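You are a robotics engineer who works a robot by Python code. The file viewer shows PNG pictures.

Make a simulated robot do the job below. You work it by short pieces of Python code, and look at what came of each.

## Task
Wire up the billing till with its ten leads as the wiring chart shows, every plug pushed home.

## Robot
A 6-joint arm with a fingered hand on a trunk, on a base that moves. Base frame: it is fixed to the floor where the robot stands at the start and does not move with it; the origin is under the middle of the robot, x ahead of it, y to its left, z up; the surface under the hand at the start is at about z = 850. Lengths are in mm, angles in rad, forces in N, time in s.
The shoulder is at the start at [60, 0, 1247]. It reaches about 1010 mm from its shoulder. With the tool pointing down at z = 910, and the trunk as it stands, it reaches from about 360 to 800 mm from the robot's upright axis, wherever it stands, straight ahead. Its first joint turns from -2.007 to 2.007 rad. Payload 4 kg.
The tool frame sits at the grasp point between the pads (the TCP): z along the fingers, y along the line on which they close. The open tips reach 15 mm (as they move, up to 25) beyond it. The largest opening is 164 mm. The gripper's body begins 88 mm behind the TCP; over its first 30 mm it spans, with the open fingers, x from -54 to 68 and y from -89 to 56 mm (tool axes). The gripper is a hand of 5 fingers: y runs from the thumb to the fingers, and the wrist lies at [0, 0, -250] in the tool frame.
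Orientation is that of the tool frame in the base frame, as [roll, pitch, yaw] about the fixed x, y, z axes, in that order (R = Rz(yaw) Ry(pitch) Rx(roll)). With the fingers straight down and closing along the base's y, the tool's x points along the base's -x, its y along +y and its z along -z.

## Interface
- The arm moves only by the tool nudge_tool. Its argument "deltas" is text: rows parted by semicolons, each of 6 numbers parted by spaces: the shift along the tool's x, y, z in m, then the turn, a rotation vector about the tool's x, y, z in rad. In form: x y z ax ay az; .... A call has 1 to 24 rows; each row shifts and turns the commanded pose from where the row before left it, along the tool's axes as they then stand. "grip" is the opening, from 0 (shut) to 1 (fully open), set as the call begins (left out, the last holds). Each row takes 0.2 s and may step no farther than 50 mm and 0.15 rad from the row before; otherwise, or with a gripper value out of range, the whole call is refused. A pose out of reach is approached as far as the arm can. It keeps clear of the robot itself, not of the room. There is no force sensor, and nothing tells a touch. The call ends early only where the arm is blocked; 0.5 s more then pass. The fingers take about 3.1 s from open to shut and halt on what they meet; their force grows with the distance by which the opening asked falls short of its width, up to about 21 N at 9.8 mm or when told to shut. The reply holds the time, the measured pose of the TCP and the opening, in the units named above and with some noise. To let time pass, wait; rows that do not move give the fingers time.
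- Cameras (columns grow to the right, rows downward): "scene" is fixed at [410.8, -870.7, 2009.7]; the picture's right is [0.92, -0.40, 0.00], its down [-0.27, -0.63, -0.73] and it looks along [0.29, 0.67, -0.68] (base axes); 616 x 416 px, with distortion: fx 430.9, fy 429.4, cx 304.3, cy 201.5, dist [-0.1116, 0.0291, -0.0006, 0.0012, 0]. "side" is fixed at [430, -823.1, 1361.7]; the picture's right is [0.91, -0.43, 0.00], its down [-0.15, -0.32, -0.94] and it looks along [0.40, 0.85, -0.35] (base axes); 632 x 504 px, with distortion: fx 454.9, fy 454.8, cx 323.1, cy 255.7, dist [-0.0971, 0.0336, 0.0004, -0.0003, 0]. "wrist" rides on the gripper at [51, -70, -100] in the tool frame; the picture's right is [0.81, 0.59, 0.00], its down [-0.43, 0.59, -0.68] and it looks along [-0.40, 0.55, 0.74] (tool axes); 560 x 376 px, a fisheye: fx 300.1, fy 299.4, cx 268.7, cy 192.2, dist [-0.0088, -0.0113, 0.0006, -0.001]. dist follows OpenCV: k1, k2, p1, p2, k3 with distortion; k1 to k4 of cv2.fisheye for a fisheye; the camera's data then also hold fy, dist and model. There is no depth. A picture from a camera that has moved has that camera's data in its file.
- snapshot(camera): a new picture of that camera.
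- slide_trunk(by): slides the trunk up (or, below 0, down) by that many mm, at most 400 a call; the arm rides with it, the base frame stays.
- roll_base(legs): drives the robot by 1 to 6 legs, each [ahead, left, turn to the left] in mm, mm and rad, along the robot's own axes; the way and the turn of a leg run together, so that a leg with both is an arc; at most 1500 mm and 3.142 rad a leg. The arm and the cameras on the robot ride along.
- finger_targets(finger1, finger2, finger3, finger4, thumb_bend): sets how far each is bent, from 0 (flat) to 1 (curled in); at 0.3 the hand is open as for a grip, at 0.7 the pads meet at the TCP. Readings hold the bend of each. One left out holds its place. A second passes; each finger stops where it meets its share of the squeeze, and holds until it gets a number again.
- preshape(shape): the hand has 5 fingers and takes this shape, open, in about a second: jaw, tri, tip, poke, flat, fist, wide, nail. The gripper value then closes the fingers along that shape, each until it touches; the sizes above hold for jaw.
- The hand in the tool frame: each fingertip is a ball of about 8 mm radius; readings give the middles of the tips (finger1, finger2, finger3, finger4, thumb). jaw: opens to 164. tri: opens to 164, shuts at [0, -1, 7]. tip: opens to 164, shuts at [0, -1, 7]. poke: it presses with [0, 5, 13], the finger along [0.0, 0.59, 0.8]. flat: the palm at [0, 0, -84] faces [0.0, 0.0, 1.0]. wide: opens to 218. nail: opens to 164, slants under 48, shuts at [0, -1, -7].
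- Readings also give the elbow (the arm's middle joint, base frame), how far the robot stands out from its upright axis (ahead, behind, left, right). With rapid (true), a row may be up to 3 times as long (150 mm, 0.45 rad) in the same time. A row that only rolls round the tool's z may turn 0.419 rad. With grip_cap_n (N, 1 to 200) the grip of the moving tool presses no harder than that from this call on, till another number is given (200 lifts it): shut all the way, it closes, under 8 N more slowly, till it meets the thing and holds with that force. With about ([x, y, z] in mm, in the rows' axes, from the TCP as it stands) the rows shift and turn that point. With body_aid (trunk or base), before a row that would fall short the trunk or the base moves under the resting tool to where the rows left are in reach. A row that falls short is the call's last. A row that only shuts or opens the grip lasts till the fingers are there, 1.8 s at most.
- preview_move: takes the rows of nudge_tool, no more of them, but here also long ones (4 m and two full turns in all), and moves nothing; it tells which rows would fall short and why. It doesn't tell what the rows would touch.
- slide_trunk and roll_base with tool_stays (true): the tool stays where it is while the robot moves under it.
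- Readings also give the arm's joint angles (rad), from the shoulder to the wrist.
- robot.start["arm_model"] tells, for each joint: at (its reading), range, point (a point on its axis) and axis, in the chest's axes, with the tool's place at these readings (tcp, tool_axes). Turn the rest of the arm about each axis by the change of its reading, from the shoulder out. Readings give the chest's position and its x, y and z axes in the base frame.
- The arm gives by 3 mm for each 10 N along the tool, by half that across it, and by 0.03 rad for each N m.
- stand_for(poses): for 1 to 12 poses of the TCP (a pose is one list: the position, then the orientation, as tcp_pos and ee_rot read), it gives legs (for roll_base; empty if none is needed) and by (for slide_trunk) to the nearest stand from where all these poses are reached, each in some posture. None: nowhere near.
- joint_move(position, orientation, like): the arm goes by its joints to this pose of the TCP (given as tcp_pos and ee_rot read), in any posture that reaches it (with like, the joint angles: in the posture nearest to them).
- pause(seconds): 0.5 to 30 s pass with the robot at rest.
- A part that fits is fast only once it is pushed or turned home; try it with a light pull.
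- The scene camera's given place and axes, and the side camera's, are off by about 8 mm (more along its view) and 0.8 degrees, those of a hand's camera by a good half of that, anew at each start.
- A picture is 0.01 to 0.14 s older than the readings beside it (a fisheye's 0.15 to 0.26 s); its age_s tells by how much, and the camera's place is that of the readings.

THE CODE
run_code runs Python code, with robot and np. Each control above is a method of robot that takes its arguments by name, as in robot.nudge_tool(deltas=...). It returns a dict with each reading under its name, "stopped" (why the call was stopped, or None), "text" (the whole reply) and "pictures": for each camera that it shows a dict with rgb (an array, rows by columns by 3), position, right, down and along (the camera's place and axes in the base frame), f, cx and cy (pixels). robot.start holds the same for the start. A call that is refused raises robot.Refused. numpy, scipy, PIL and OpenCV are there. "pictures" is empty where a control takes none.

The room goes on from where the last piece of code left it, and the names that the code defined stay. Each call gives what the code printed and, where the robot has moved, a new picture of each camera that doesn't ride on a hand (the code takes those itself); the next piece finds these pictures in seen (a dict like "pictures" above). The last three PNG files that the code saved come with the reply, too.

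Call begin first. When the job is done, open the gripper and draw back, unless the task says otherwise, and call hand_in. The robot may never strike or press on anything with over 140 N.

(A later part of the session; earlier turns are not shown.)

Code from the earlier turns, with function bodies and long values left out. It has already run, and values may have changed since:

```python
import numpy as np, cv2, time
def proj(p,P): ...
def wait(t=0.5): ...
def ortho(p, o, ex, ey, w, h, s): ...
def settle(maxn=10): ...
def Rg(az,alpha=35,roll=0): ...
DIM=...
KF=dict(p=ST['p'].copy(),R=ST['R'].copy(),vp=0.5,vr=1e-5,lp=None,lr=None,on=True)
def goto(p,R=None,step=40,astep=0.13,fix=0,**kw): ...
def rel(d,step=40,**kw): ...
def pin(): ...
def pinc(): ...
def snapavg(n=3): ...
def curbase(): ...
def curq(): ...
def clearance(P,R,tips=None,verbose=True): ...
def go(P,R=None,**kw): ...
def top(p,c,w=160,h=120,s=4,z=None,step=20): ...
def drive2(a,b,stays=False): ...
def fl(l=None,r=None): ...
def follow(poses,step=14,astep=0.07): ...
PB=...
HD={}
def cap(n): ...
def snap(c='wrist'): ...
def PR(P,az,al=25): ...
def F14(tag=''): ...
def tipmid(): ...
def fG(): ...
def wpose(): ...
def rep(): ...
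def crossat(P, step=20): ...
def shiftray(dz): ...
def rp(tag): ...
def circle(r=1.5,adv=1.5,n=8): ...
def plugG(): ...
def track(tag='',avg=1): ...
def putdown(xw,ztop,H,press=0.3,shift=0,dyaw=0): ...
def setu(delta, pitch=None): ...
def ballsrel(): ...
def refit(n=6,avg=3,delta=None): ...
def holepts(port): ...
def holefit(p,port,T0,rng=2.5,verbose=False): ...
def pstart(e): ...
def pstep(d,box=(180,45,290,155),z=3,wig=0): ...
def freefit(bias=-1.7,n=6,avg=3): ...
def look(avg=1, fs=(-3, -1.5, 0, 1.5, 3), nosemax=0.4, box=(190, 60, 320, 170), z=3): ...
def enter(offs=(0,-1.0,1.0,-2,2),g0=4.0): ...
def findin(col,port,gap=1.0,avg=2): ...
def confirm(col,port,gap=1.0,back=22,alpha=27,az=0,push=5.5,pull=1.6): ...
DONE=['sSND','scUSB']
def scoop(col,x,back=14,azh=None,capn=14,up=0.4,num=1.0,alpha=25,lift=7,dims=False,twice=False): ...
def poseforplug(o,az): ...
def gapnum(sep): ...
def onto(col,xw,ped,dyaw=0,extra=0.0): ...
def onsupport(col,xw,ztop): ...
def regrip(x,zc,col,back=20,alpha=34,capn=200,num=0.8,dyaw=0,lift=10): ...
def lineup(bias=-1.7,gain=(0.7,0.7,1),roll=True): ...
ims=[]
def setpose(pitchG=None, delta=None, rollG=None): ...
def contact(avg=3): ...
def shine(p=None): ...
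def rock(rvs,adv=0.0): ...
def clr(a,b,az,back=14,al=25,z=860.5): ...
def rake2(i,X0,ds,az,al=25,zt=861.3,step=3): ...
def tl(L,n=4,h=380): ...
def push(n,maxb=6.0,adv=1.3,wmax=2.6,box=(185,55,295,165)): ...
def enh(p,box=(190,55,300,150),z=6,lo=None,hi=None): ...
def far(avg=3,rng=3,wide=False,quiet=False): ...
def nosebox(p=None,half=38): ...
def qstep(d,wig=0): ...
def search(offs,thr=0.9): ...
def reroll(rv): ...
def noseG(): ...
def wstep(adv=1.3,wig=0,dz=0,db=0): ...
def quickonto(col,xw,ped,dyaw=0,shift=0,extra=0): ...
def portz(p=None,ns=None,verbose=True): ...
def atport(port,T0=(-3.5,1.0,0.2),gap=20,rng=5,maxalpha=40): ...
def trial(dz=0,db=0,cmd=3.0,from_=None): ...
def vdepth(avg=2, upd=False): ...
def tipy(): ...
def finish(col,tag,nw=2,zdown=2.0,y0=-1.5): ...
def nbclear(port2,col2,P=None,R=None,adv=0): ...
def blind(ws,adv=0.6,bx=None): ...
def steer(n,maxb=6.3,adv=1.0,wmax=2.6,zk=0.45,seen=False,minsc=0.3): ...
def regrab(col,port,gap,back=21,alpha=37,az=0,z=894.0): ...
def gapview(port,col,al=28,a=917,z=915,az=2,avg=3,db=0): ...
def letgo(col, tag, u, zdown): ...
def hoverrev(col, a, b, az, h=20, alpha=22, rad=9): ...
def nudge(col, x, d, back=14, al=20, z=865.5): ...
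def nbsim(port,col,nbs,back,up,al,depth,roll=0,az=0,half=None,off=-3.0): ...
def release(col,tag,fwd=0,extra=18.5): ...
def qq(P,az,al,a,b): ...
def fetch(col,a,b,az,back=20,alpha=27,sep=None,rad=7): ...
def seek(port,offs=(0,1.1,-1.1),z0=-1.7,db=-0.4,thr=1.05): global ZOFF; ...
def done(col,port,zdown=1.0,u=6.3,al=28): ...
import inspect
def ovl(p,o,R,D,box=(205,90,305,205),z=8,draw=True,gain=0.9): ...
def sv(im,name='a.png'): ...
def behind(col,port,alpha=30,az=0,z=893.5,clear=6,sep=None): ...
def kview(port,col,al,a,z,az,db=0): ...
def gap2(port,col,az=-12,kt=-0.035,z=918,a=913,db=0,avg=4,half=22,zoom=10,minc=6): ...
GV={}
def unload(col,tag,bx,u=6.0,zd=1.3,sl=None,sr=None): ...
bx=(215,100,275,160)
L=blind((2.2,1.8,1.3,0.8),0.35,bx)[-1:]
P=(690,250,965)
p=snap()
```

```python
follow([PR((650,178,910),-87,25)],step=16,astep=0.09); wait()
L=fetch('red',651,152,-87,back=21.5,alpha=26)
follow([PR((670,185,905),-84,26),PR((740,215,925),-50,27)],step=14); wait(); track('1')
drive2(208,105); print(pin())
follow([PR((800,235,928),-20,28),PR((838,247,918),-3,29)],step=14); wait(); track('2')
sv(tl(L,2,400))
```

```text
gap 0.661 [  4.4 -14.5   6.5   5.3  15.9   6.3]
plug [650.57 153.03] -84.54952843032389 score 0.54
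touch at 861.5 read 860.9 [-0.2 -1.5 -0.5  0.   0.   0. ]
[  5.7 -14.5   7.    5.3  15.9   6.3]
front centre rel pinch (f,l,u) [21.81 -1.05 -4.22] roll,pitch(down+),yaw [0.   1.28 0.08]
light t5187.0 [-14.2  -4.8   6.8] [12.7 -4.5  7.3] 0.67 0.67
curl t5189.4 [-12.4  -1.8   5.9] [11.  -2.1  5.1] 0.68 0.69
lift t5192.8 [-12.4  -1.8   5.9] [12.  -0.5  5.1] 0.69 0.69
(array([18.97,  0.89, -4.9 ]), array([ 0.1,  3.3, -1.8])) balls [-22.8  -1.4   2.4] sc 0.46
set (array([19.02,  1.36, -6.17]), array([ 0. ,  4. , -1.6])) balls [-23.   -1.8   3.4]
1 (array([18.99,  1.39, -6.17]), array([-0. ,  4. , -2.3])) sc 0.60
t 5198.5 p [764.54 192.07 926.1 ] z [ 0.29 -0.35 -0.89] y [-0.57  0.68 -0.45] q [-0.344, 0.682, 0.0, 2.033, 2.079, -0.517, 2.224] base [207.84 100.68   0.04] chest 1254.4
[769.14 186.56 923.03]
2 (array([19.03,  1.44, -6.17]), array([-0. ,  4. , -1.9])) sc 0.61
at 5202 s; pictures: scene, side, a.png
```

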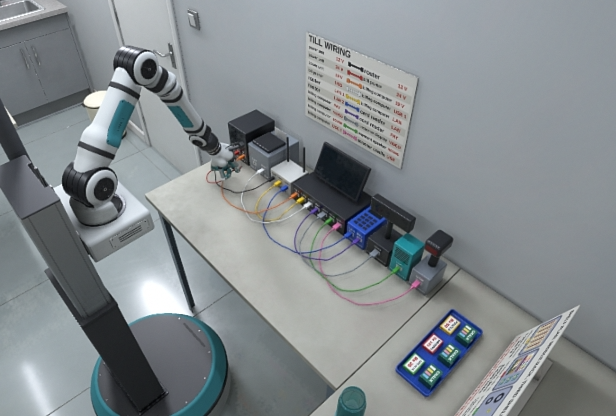

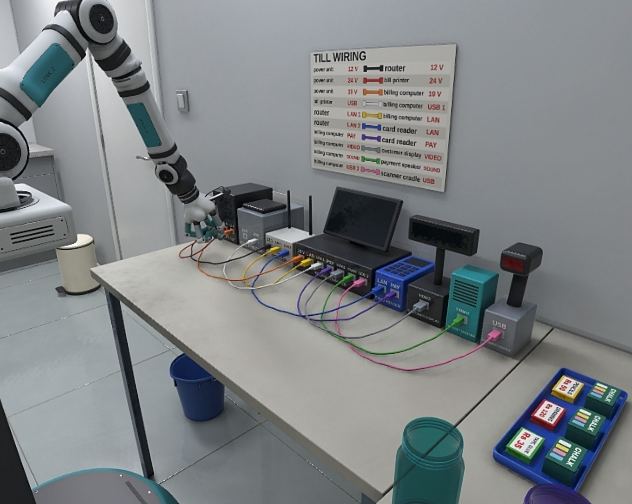

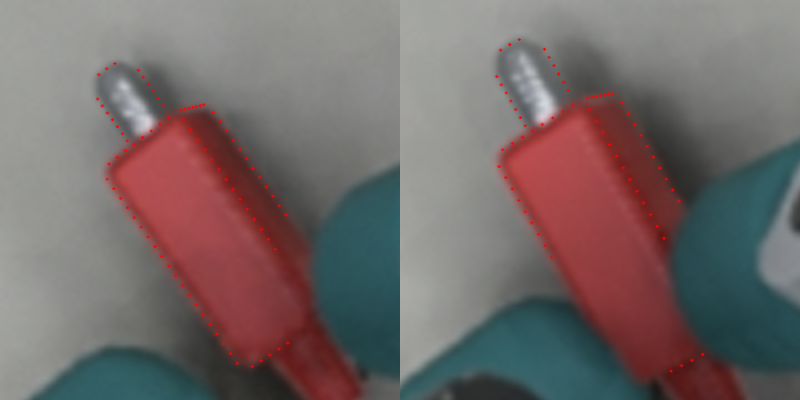

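```python
r,L2=seek('pr24',offs=(0.5,-0.6,1.6),z0=-1.9,db=-0.2,thr=1.5)
print(curq())
sv(tl(L2,4,450))
```

```text
clear at home 15.2 [-0.24  0.84  1.82  1.42 -0.12  1.93]
far: nose-port [-18.27   0.3    0.12] T [-4.7  0.7 -1.9] hole 0.31 edge-hole [ 0.2 -0.2] rpy [0.1 0.1 0.3] sc 0.47
port free z [[-4.3, 1.1, -2.9], [-4.4, 1.0, -2.6], [-4.4, 1.0, -2.5]]
far: nose-port [-18.41   0.13   0.52] T [-4.5  0.9 -2.3] hole 0.31 edge-hole [ 0.2 -0.2] rpy [0.1 0.1 0.4] sc 0.48
trial dz 0.5 db -0.2 | berr [-0.59  0.22] back 0.07 1.13 1.75 nose left -0.71 0.35 sc 0.47
trial dz -0.6 db -0.2 | berr [-0.72  0.27] back 0.06 0.93 1.35 nose left -0.38 -0.35 sc 0.42
entered (-0.6, -0.2)
[-0.22  0.87  1.76  1.77 -0.11  1.57]
at 5225 s; pictures: scene, side, a.png
```

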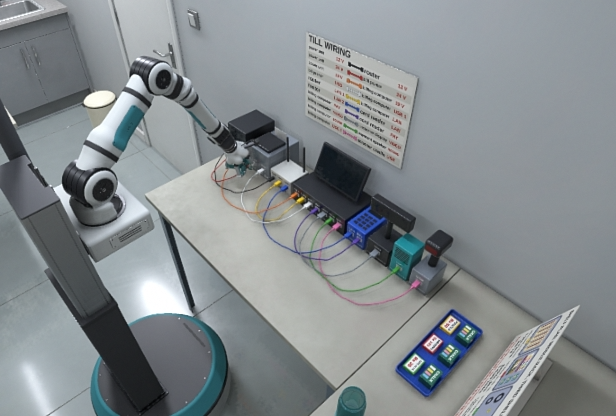

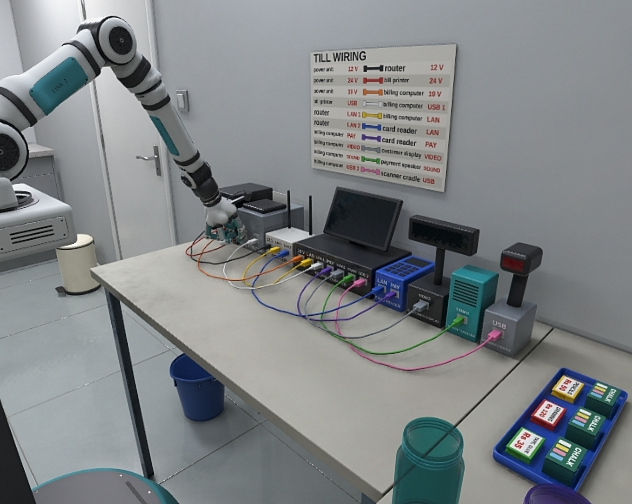

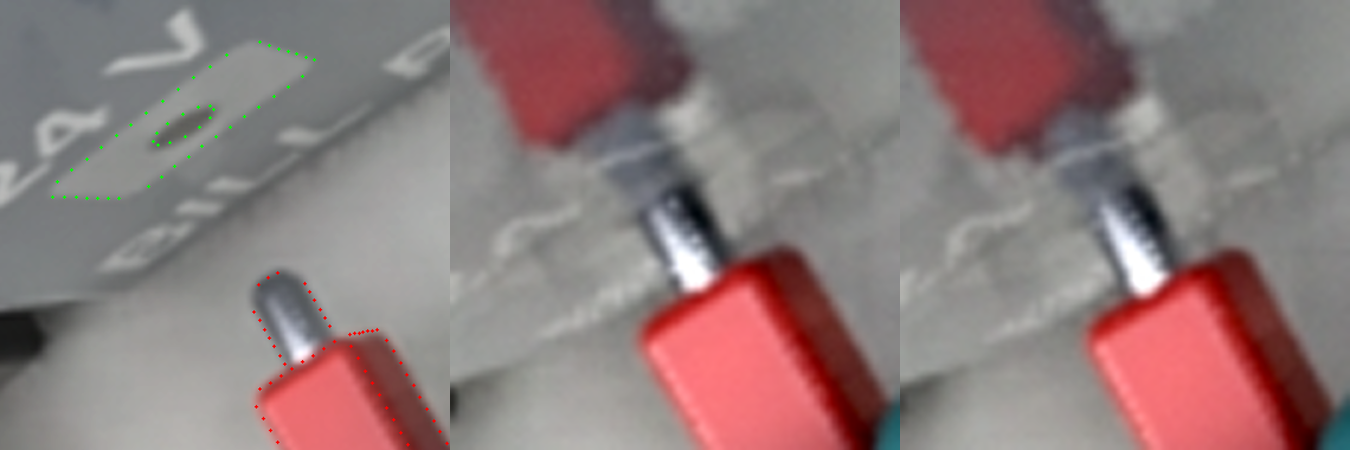

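```python
ims.clear()
r=steer(13,maxb=7.0,adv=1.2,minsc=0.22,zk=0.42,wmax=2.4)
print(clearance(pin(),KF['R'],verbose=False))
sv(tl(ims[-7:]+[enh(HD['p'],box=(195,65,335,205),z=4)],4,450))
```

```text
cmd 4.2 back 1.64 dep 1.66 noseL 0.82 yaw -2.4 sc 0.47
cmd 5.4 back 2.42 dep 1.65 noseL 0.74 yaw -2.6 sc 0.43
cmd 6.6 back 2.77 dep 2.31 noseL 1.64 yaw -0.9 sc 0.38
cmd 7.8 back 3.55 dep 2.30 noseL 1.02 yaw -2.4 sc 0.42
cmd 9.0 back 3.85 dep 3.03 noseL -0.12 yaw -5.4 sc 0.45
cmd 10.2 back 4.64 dep 3.01 noseL 0.79 yaw -3.2 sc 0.44
cmd 11.4 back 5.63 dep 2.67 noseL 0.30 yaw -4.2 sc 0.45
cmd 12.6 back 5.95 dep 3.38 noseL 0.29 yaw -4.2 sc 0.41
cmd 13.8 back 6.83 dep 3.21 noseL 0.35 yaw -4.7 sc 0.44
cmd 14.3 back 7.62 dep 2.49 noseL 0.23 yaw -4.9 sc 0.41
 t5256.1 [-13.    2.3   5. ] [9.9 4.  2.9] 0.69 0.71
16.5
at 5256 s; pictures: scene, side, a.png
```

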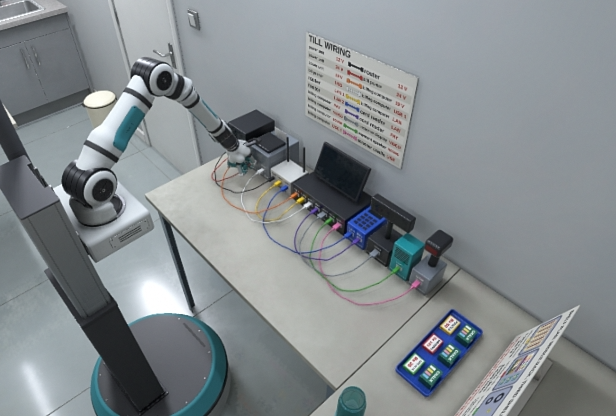

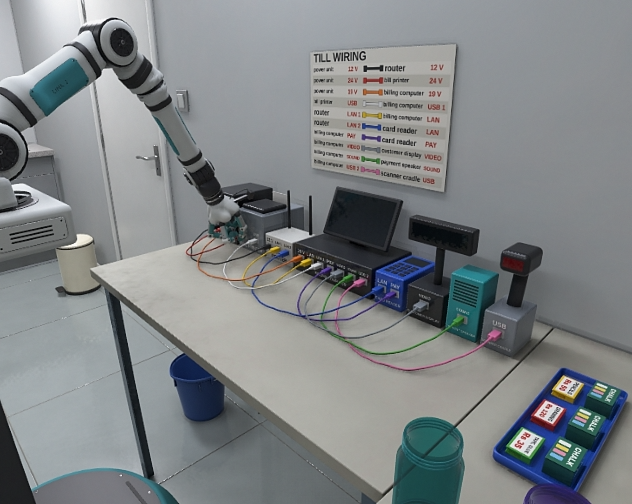

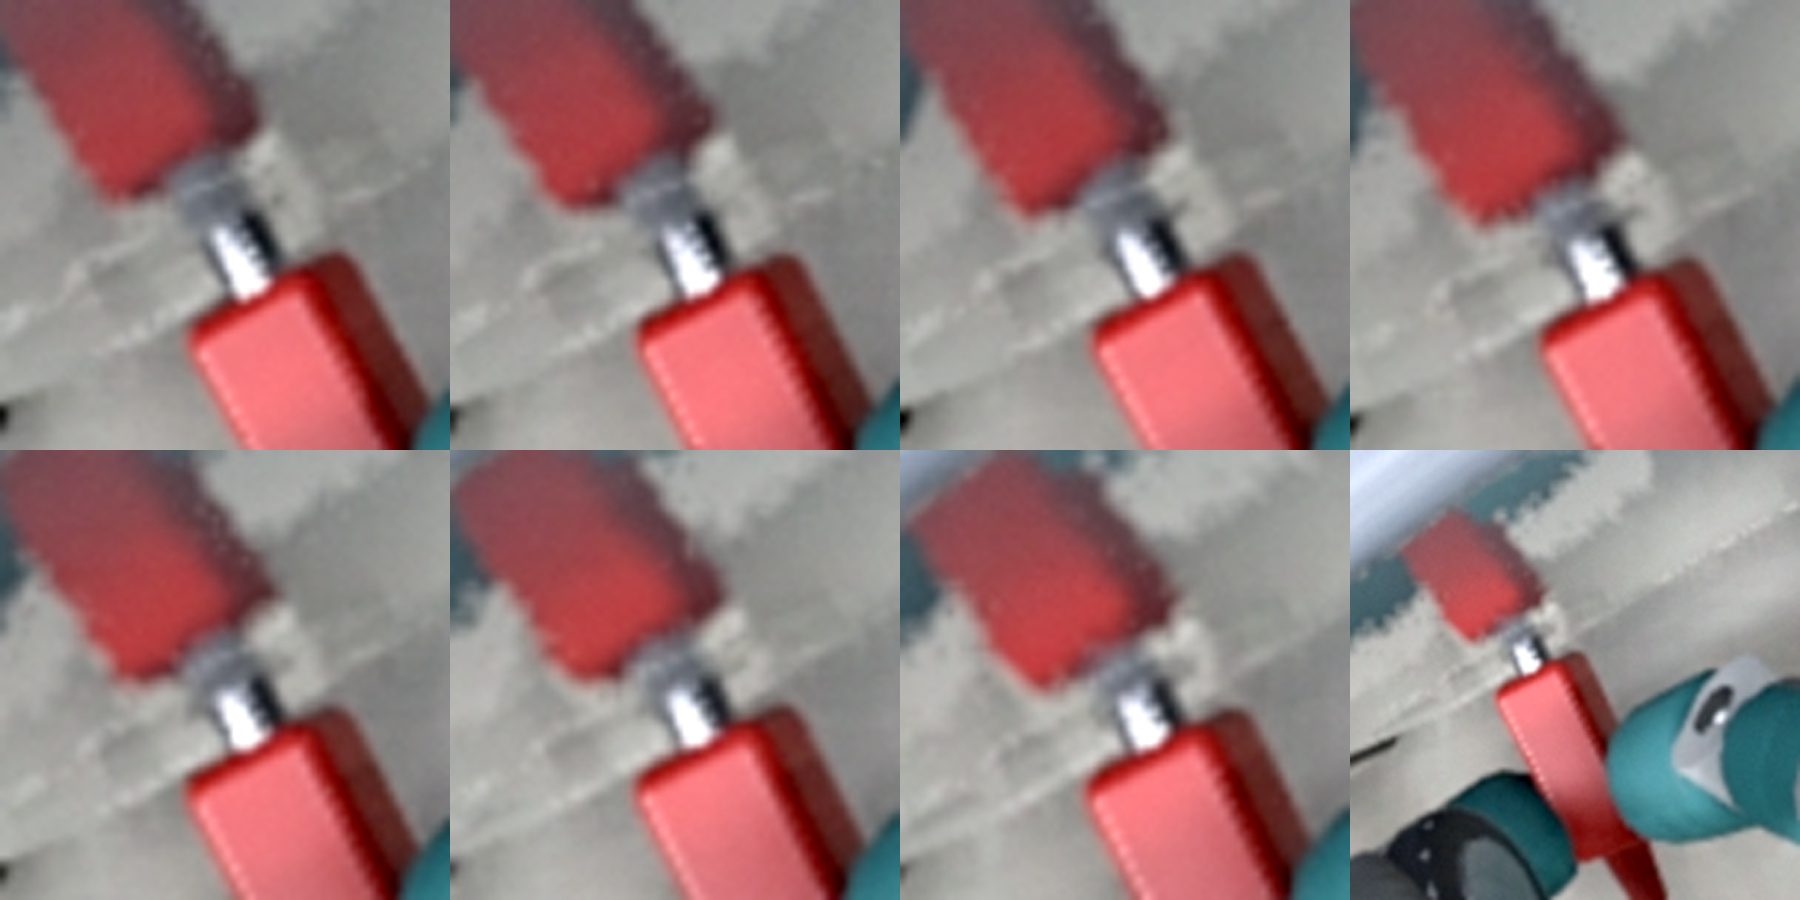

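```python
bx=(205,85,285,165)
rel([-0.5,-1.8,0]); L=blind((2.4,2.6),0.0,bx)
look(2,fs=(-1.5,0,1.5)); print(fG(),wpose(),HD['score'])
sv(tl(L,3,550))
```

```text
t5263.5 [-12.9   0.9   5.3] [10.3  2.8  3.3] 0.69 0.71
(array([12.48,  1.85, -5.7 ]), array([-0.4,  4. , -3.5])) [-0.1  0.1 -1.6] 0.4422621700249419
at 5264 s; pictures: scene, side, a.png
```

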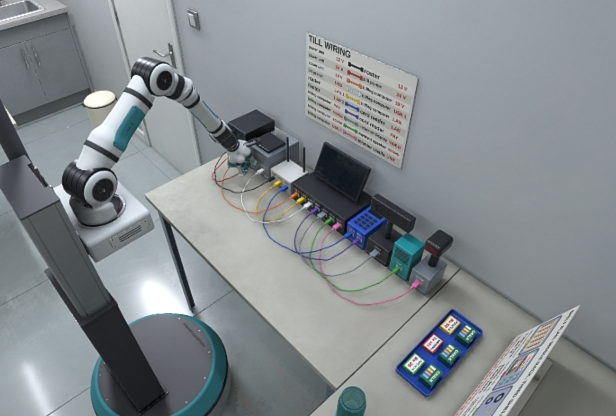

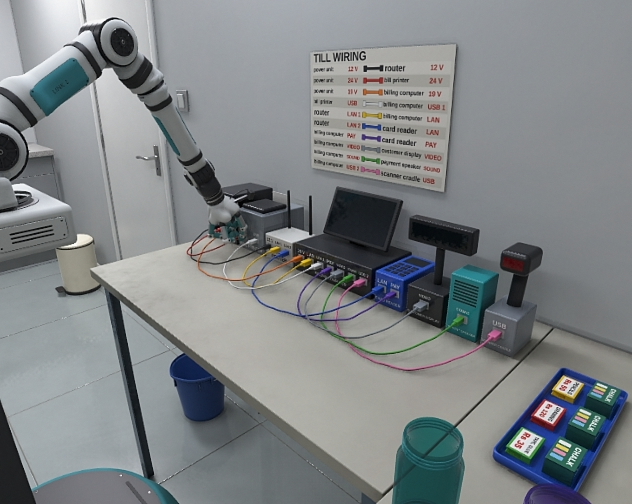

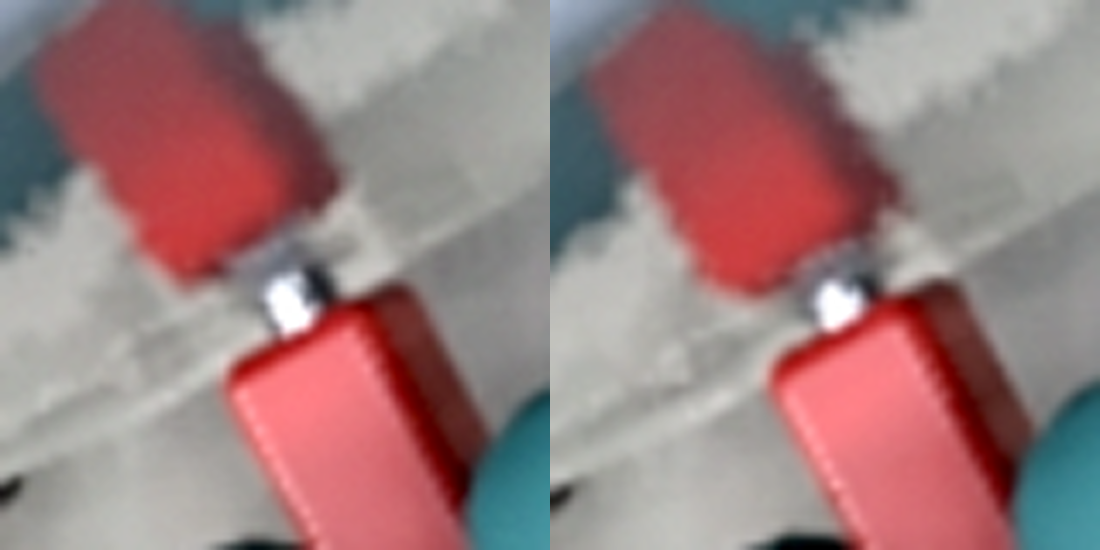

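```python
rel([0,-0.7,0]); L=[]
for k in range(4): L+=blind((2.5,),0.9,bx)
sv(tl(L,4,460))
```

```text
t5267.6 [-12.9   0.9   5.3] [9.4 3.  4. ] 0.69 0.71
 t5270.8 [-12.9   0.9   5.3] [9.4 3.  4. ] 0.69 0.71
 t5274.0 [-11.6   2.6   4.2] [9.4 3.  4. ] 0.69 0.71
 t5277.3 [-11.6   2.6   4.2] [9.4 3.  4. ] 0.69 0.71
at 5277 s; pictures: scene, side, a.png
```

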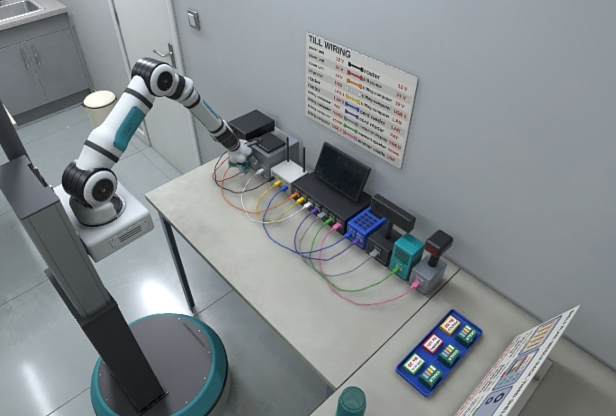

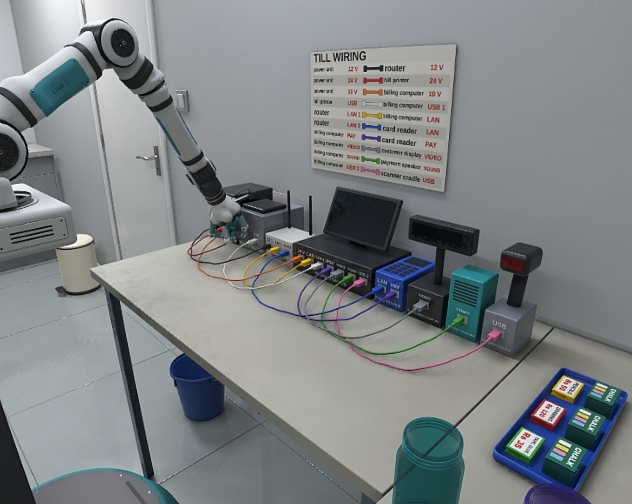

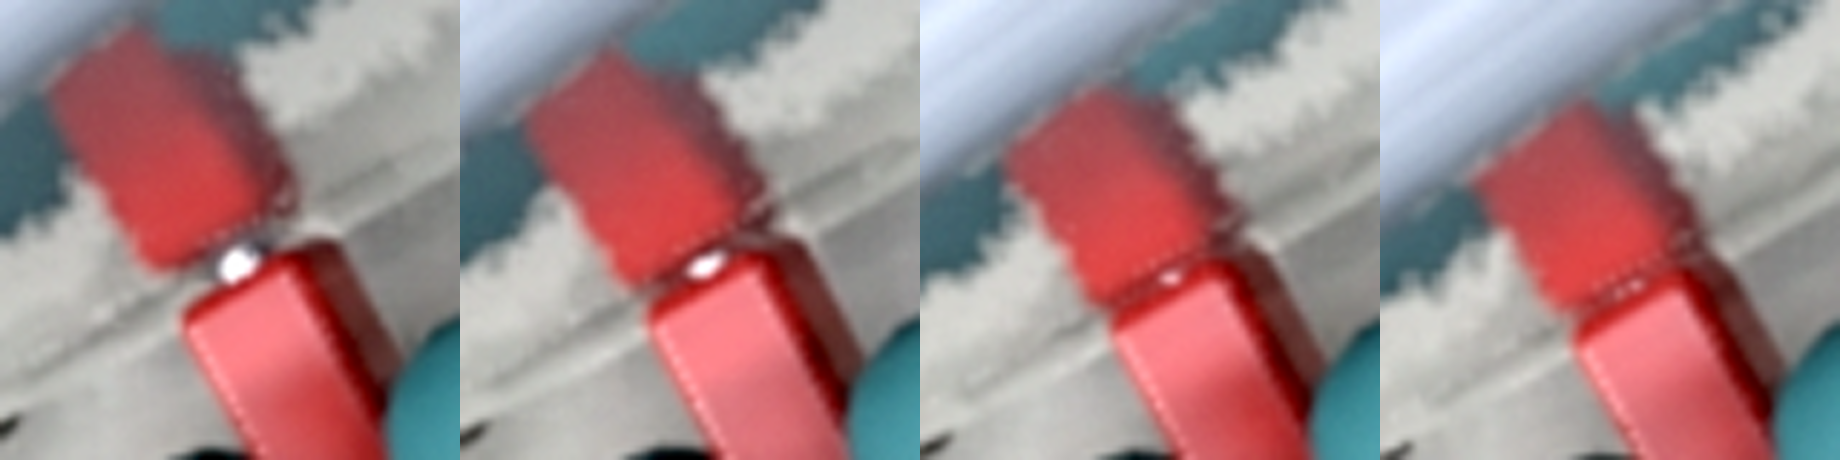

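```python
bx=(210,100,270,160)
L=blind((2.2,1.8,1.3,0.8),0.3,bx)[-1:]
L.append(unload('red','pr24',bx,6.8))
rel([0,0,4])
L.append(gap2('pr24','red',az=-6,z=920,a=910,kt=-0.05))
L.append(gap2('prUSB','white',az=-10,z=920,a=910,kt=-0.05))
rel([-60,0,20],step=12)
print(len(DONE))
sv(tl(L,4,460))
```

```text
t5290.0 [-11.6   2.6   4.2] [10.6  3.7  4.8] 0.7 0.71
unl t5292.2 [-11.3  -0.6   5.3] [11.   0.1  4.9] 0.69 0.7
open t5295.1 [-16.3  -4.9   7.3] [15.4 -4.6  7. ] 0.66 0.66
pr24 al 18 z 920 k -0.03 clear 15; prUSB al 17 z 920 k -0.04 clear 11; 20
at 5308 s; pictures: scene, side, a.png
```

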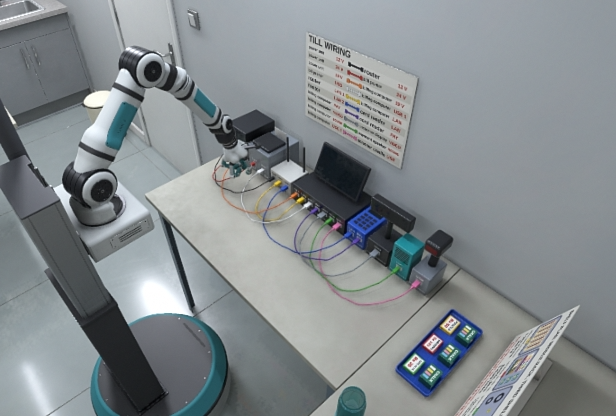

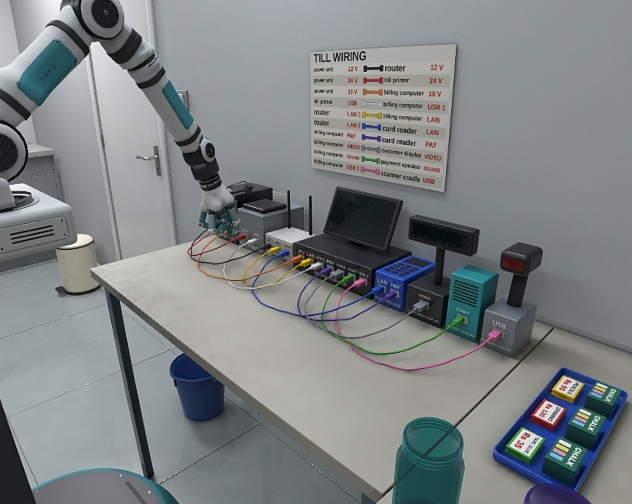

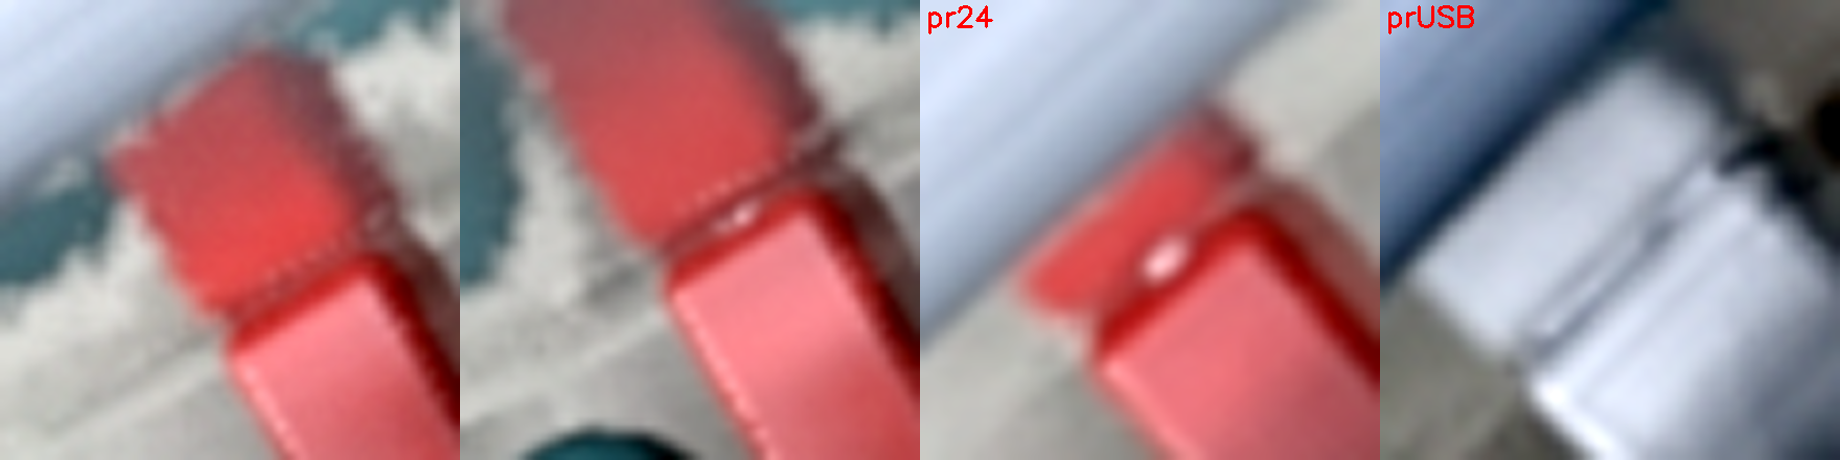

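```python
import time
COL={'pu12':'black','pu24':'red','pu19':'orange','pr24':'red','prUSB':'white','ro12':'black','roL1':'yellow','roL2':'blue','c19':'orange','cLAN':'yellow','cUSB1':'white','cPAY':'purple','cVID':'gray','cSND':'green','cUSB2':'pink','crLAN':'blue','crPAY':'purple','dVID':'gray','sSND':'green','scUSB':'pink'}
def rect(port,p=None,s=14,tag=None):
    p=GV[port] if p is None else p; H=DIM[COL[port]][2]
    im=ortho(p,[933.5+8,PB[port]+14,893+H/2],[0,-1,0],[-1,0,0],27,17,s).astype(np.float32)
    lo,hi=np.percentile(im,[0.5,99.7]); im=(np.clip((im-lo)/(hi-lo+1e-6),0,1)**0.85*255).astype(np.uint8); im=np.ascontiguousarray(im)
    for k in range(18): cv2.line(im,(0,k*s),(10 if k%5 else 18,k*s),(0,255,0),1)
    cv2.putText(im,port if tag is None else tag,(24,20),cv2.FONT_HERSHEY_SIMPLEX,0.7,(255,0,0),2); return im
follow([PR((830,170,945),-12,18)],step=16,astep=0.08); wait()
drive2(208,-60)
follow([PR((880,118,935),-12,18)],step=16,astep=0.08); wait()
for port,az in (('ro12',-10),('roL1',-10),('roL2',-12)): gap2(port,COL[port],az=az,z=920,a=910,kt=-0.06)
rel([-50,0,15],step=12); drive2(208,-315)
for port,az in (('c19',-6),('cLAN',-6),('cUSB1',-6),('cPAY',-6),('cVID',-8),('cSND',-12),('cUSB2',-16)):
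    if port=='c19': follow([PR((870,PB[port],935),az,18)],step=16,astep=0.08)
    gap2(port,COL[port],az=az,z=920,a=910,kt=-0.06)
rel([-50,0,15],step=12)
sv(tl([rect(k) for k in COL if k in GV],5,238))
```

```text
t 5311.9 p [824.02   9.11 950.4 ] z [ 0.3  -0.06 -0.95] y [-0.93  0.2  -0.31] q [-0.124, 0.635, 0.0, 1.963, 2.712, -0.271, 0.771] base [212.57 -56.47   0.04] chest 1253.0
ro12 al 18 z 920 k -0.05 clear 11; roL1 al 18 z 920 k -0.06 clear 14; roL2 al 17 z 920 k -0.06 clear 13; t 5328.4 p [ 846.8  -217.06  940.5 ] z [ 0.29 -0.06 -0.95] y [-0.93  0.2  -0.3 ] q [-0.168, 0.717, 0.0, 1.831, 2.768, -0.335, 0.757] base [ 206.1  -312.36    0.04] chest 1253.5
c19 al 20 z 920 k -0.07 clear 17; cLAN al 20 z 920 k -0.06 clear 16; cUSB1 al 20 z 920 k -0.06 clear 16; cPAY al 19 z 920 k -0.05 clear 16; cVID al 18 z 920 k -0.04 clear 15; cSND al 17 z 920 k -0.05 clear 13; cUSB2 al 16 z 920 k -0.07 clear 11;
at 5356 s; pictures: scene, side, a.png
```

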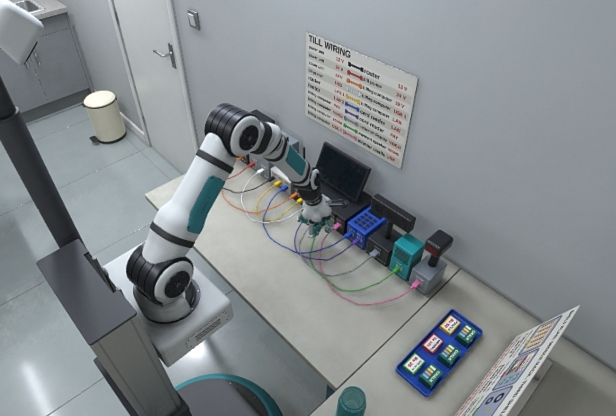

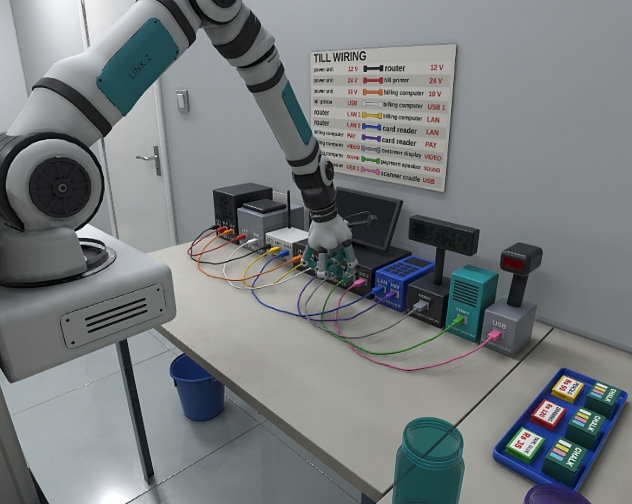

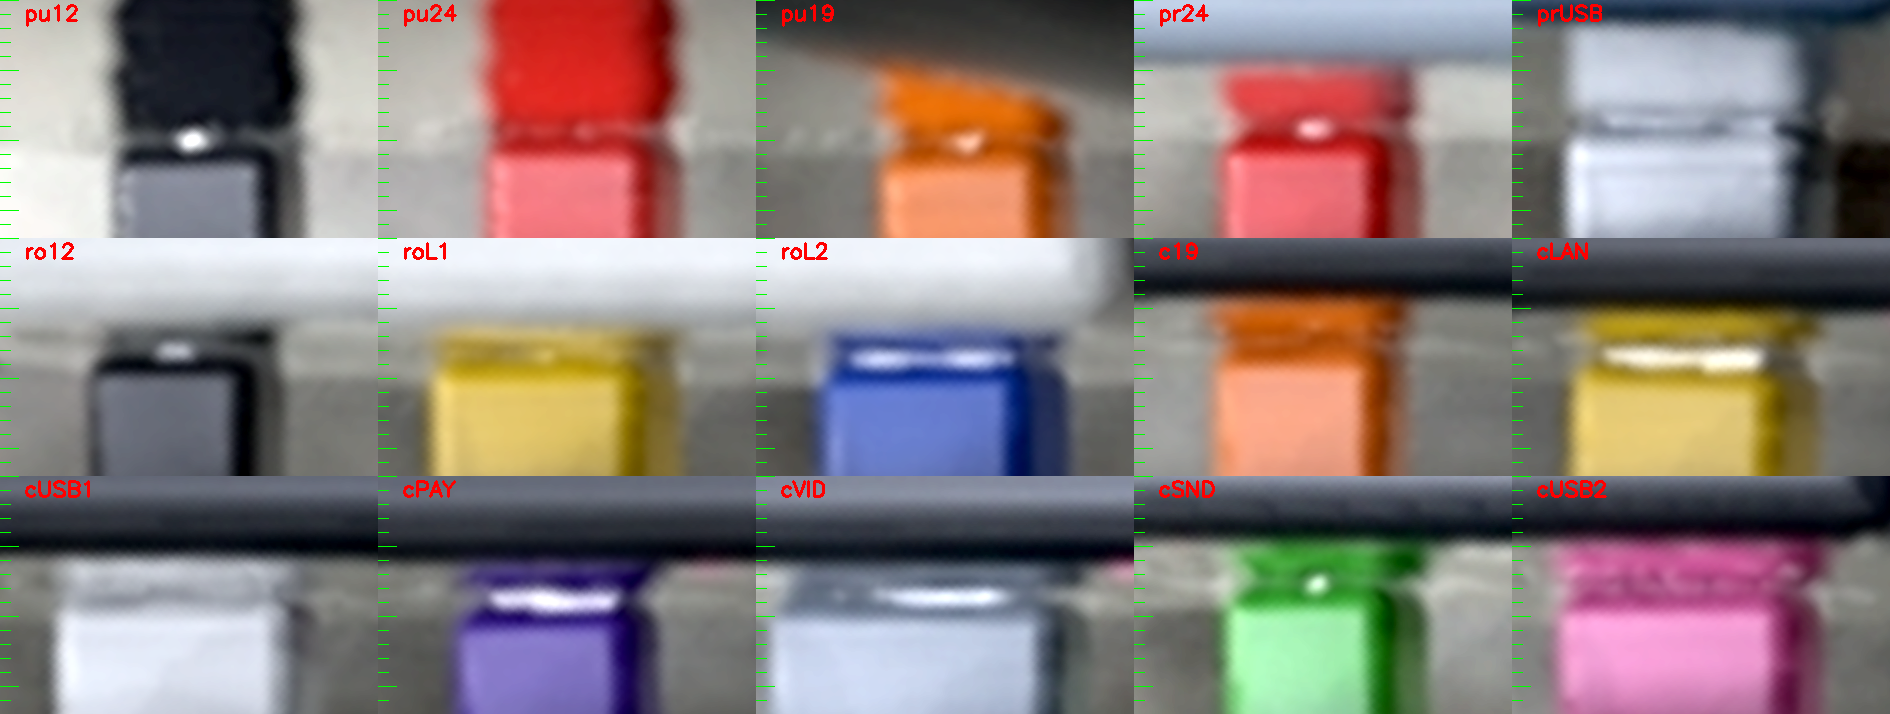

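```python
follow([PR((800,-290,955),-18,22)],step=16,astep=0.08); wait()
crossat((800,-300,955))
for port,az in (('crLAN',14),('crPAY',11),('dVID',4),('sSND',0),('scUSB',-4)):
    follow([PR((860,PB[port],940),az,28)],step=16,astep=0.08)
    go(np.array([880,PB[port],925]),step=12)
    gap2(port,COL[port],az=az,z=920,a=910,kt=-0.06,minc=8)
    rel([-45,0,10],step=12)
sv(tl([rect(k) for k in list(COL)[15:]],5,238))
```

```text
cross at [ 800 -300  955] az 1.4 alpha 25.0
[0.08 0.55 2.15 1.44 0.12 1.45]
crLAN al 27 z 920 k -0.05 clear 12; crPAY al 26 z 920 k -0.05 clear 12; dVID al 24 z 920 k -0.06 clear 14; sSND al 28 z 946 k -0.12 clear 11; scUSB al 21 z 920 k -0.06 clear 10;
at 5398 s; pictures: scene, side, a.png
```

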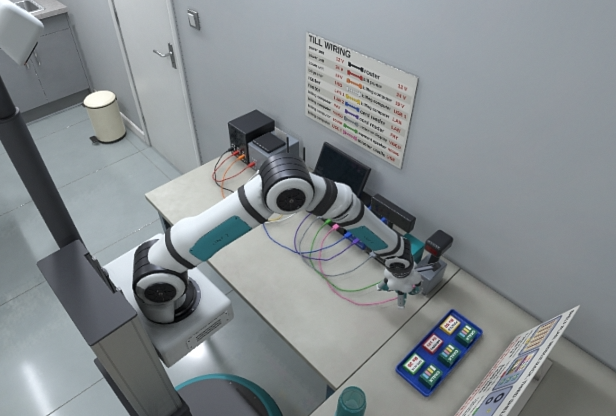

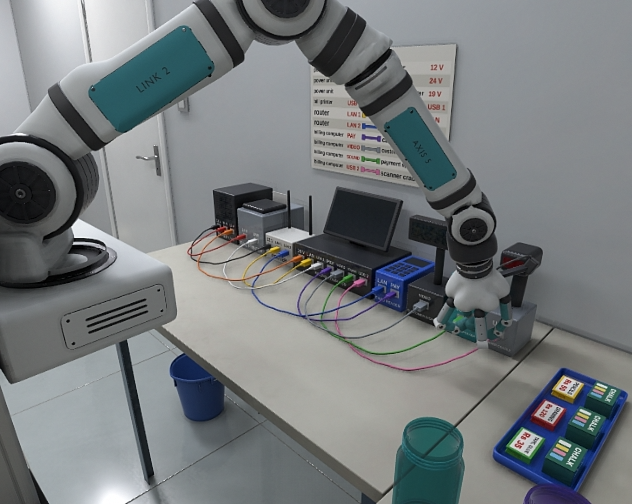

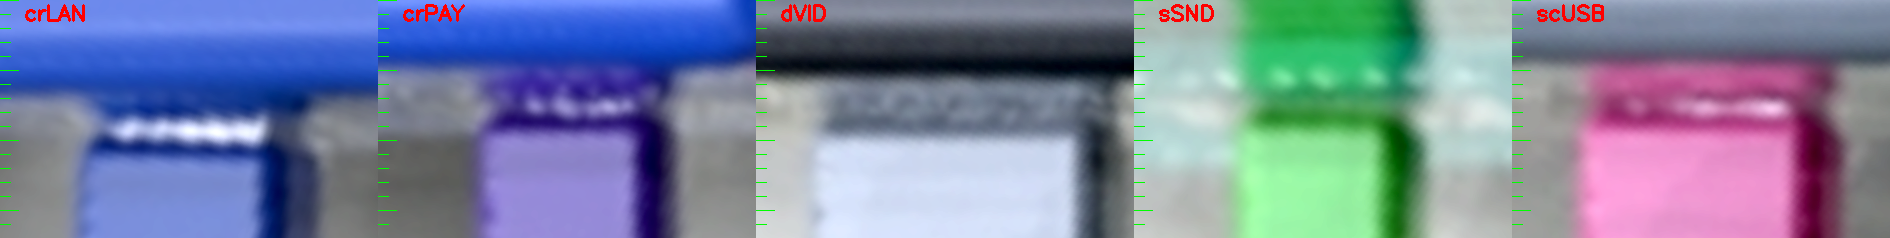

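```python
follow([PR((820,-560,955),0,22),PR((820,-450,955),3,22)],step=18,astep=0.08); wait()
drive2(208,-160)
def behind(port,alpha=20,az=0,z=893.6,clear=6,sep=29,lat=-1.4,gap=1.0):
    col=COL[port]; KF['on']=True; D=DIM[col]; HD['port']=port; HD['T']=np.array([-3.6,0.8,-1.7])
    cap(200); v=gapnum(sep); fl(v,v)
    follow([PR((872,PB[port],935),az,alpha),PR((886,PB[port],916),az,alpha)],step=12,astep=0.07); wait()
    R=Rg(az,alpha,0); ow=findin(col,port,gap)
    for dz in (11,0):
        C=ow-[D[0]+8+clear,-lat,0]; C[2]=z+dz; goto(C-R@tipmid(),R,step=4,astep=0.05,fix=1); wait(); ow=findin(col,port,gap)
    print('balls',ballsrel(),curq())
    return enh(snapavg(2),box=(170,50,330,210),z=4)
im=behind('crLAN'); sv(im)
```

```text
t 5403.8 p [ 812.82 -297.02  959.7 ] z [ 0.37  0.01 -0.93] y [-0.93 -0.05 -0.37] q [0.346, 0.614, 0.0, 1.995, 0.656, 0.211, 2.162] base [ 204.91 -160.26    0.04] chest 1253.5
plug front at [ 931.4 -305.8  893.2] sc 0.52
plug front at [ 932.9 -306.1  893.5] sc 0.51
plug front at [ 932.3 -306.3  892.7] sc 0.49
balls [-40.   -2.4   0.8] [0.32 0.88 1.68 0.38 0.27 2.51]
at 5413 s; pictures: scene, side, a.png
```

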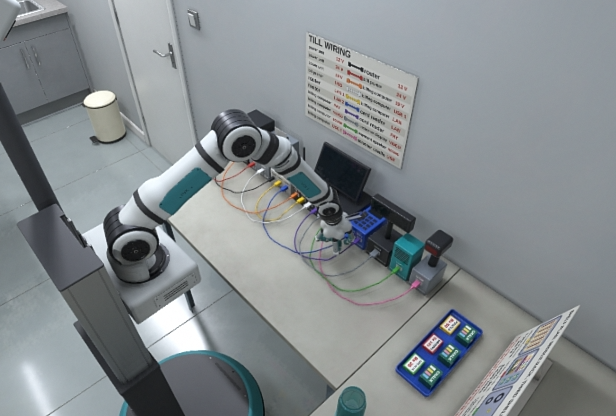

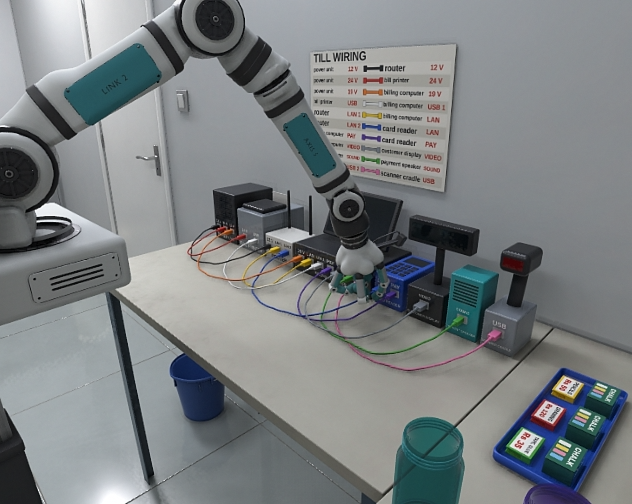

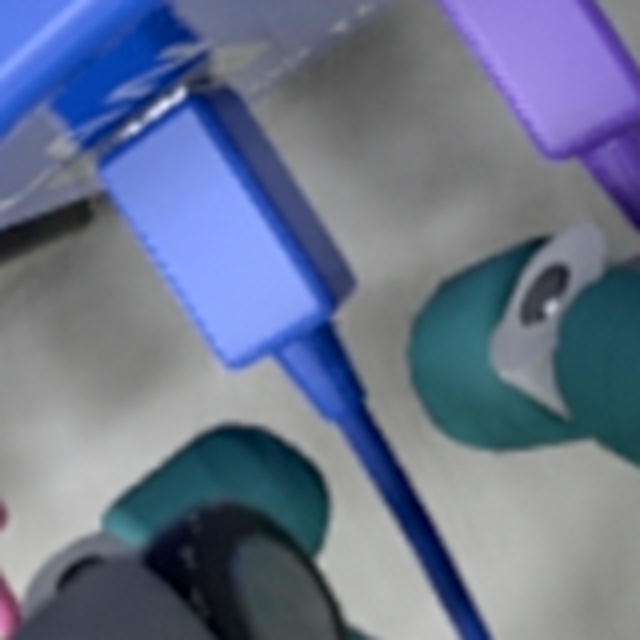

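```python
def lag(n=2):
    v=[]
    for i in range(n): wait(); v.append(pinc()-pin())
    return np.mean(v,0)
def pview(port,avg=2):
    p=snapavg(avg); u,v=proj(p,np.array([932.5,PB[port]+1,893+DIM[COL[port]][2]/2]))[0].round().astype(int)
    return enh(p,box=(u-30,max(v-25,0),u+85,max(v-25,0)+115),z=4)
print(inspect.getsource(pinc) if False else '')
v=gapnum(22); fl(v,v); wait(1); F14(); KF['on']=False
l0=lag(); L=[pview('crLAN')]
for d in (5,2,1.5,1.5):
    rel([d,0,0],step=2); l=lag()-l0; print(d,l.round(1),end=' '); F14(); L.append(pview('crLAN'))
    if l[0]>3.2: break
sv(tl(L,3,500))
```

```text
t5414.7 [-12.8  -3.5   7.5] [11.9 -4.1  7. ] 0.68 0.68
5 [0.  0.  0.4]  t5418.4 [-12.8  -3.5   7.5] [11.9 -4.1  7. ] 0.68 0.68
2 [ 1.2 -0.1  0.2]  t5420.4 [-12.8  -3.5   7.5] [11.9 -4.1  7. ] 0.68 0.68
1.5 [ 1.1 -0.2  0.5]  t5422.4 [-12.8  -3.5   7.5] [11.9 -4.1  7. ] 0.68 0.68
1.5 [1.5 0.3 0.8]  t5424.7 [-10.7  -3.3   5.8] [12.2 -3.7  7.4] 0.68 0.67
at 5425 s; pictures: scene, side, a.png
```

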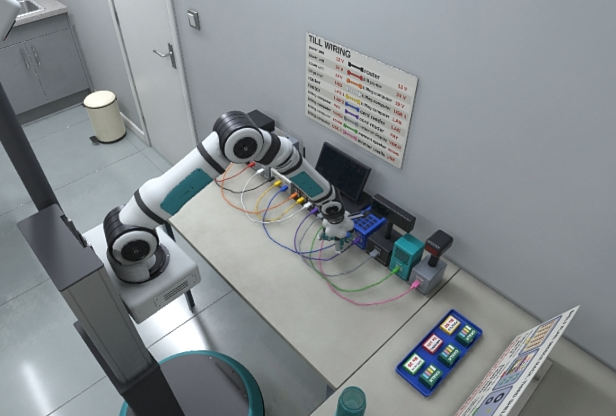

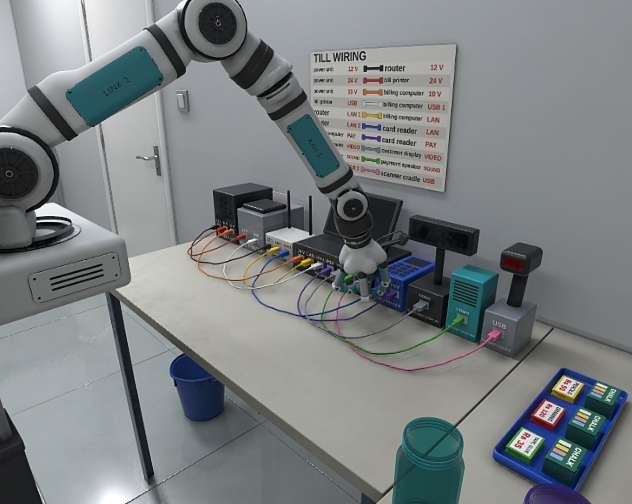

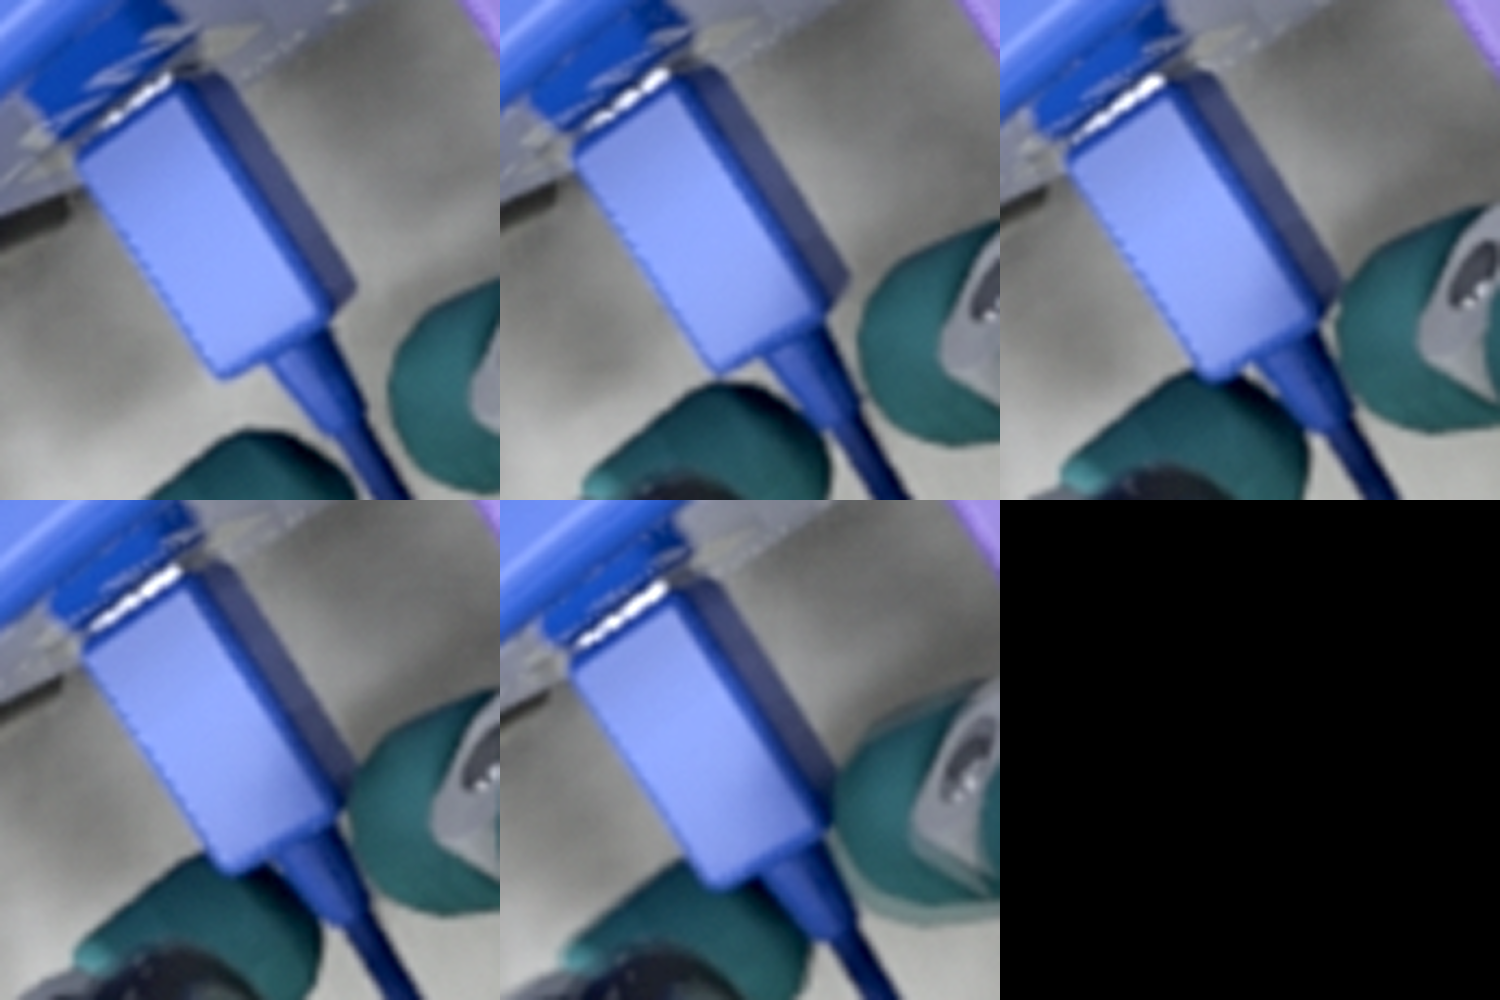

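```python
cap(200); fl(0.8,0.8); settle(); F14('clamp'); L=[pview('crLAN')]
for adv,w in ((1.5,1.0),(1.5,1.4),(1.2,1.7),(1.0,1.9)):
    rel([0,0,0.2*adv]); circle(w,adv); l=lag()-l0; print(adv,l.round(1),end=' '); F14(); L.append(pview('crLAN'))
    if l[0]>3.6: break
sv(tl(L,3,500))
```

```text
clamp t5427.9 [-8.1 -1.7  3.4] [ 9.1 -2.   6.5] 0.71 0.7
1.5 [0.3 0.6 0.9]  t5432.2 [-8.2 -0.3  1.8] [ 9.3 -1.   5.1] 0.72 0.7
1.5 [-0.2 -1.4 -1.9]  t5436.4 [-7.   0.8  2. ] [9.3 0.9 4.9] 0.72 0.7
1.2 [ 1.4 -0.6  0.3]  t5440.5 [-7.   0.8  2. ] [9.3 0.9 4.9] 0.72 0.7
1.0 [ 2.6 -0.6  1.4]  t5444.7 [-8.   1.4  1.9] [10.   1.6  4.5] 0.72 0.7
at 5445 s; pictures: scene, side, a.png
```

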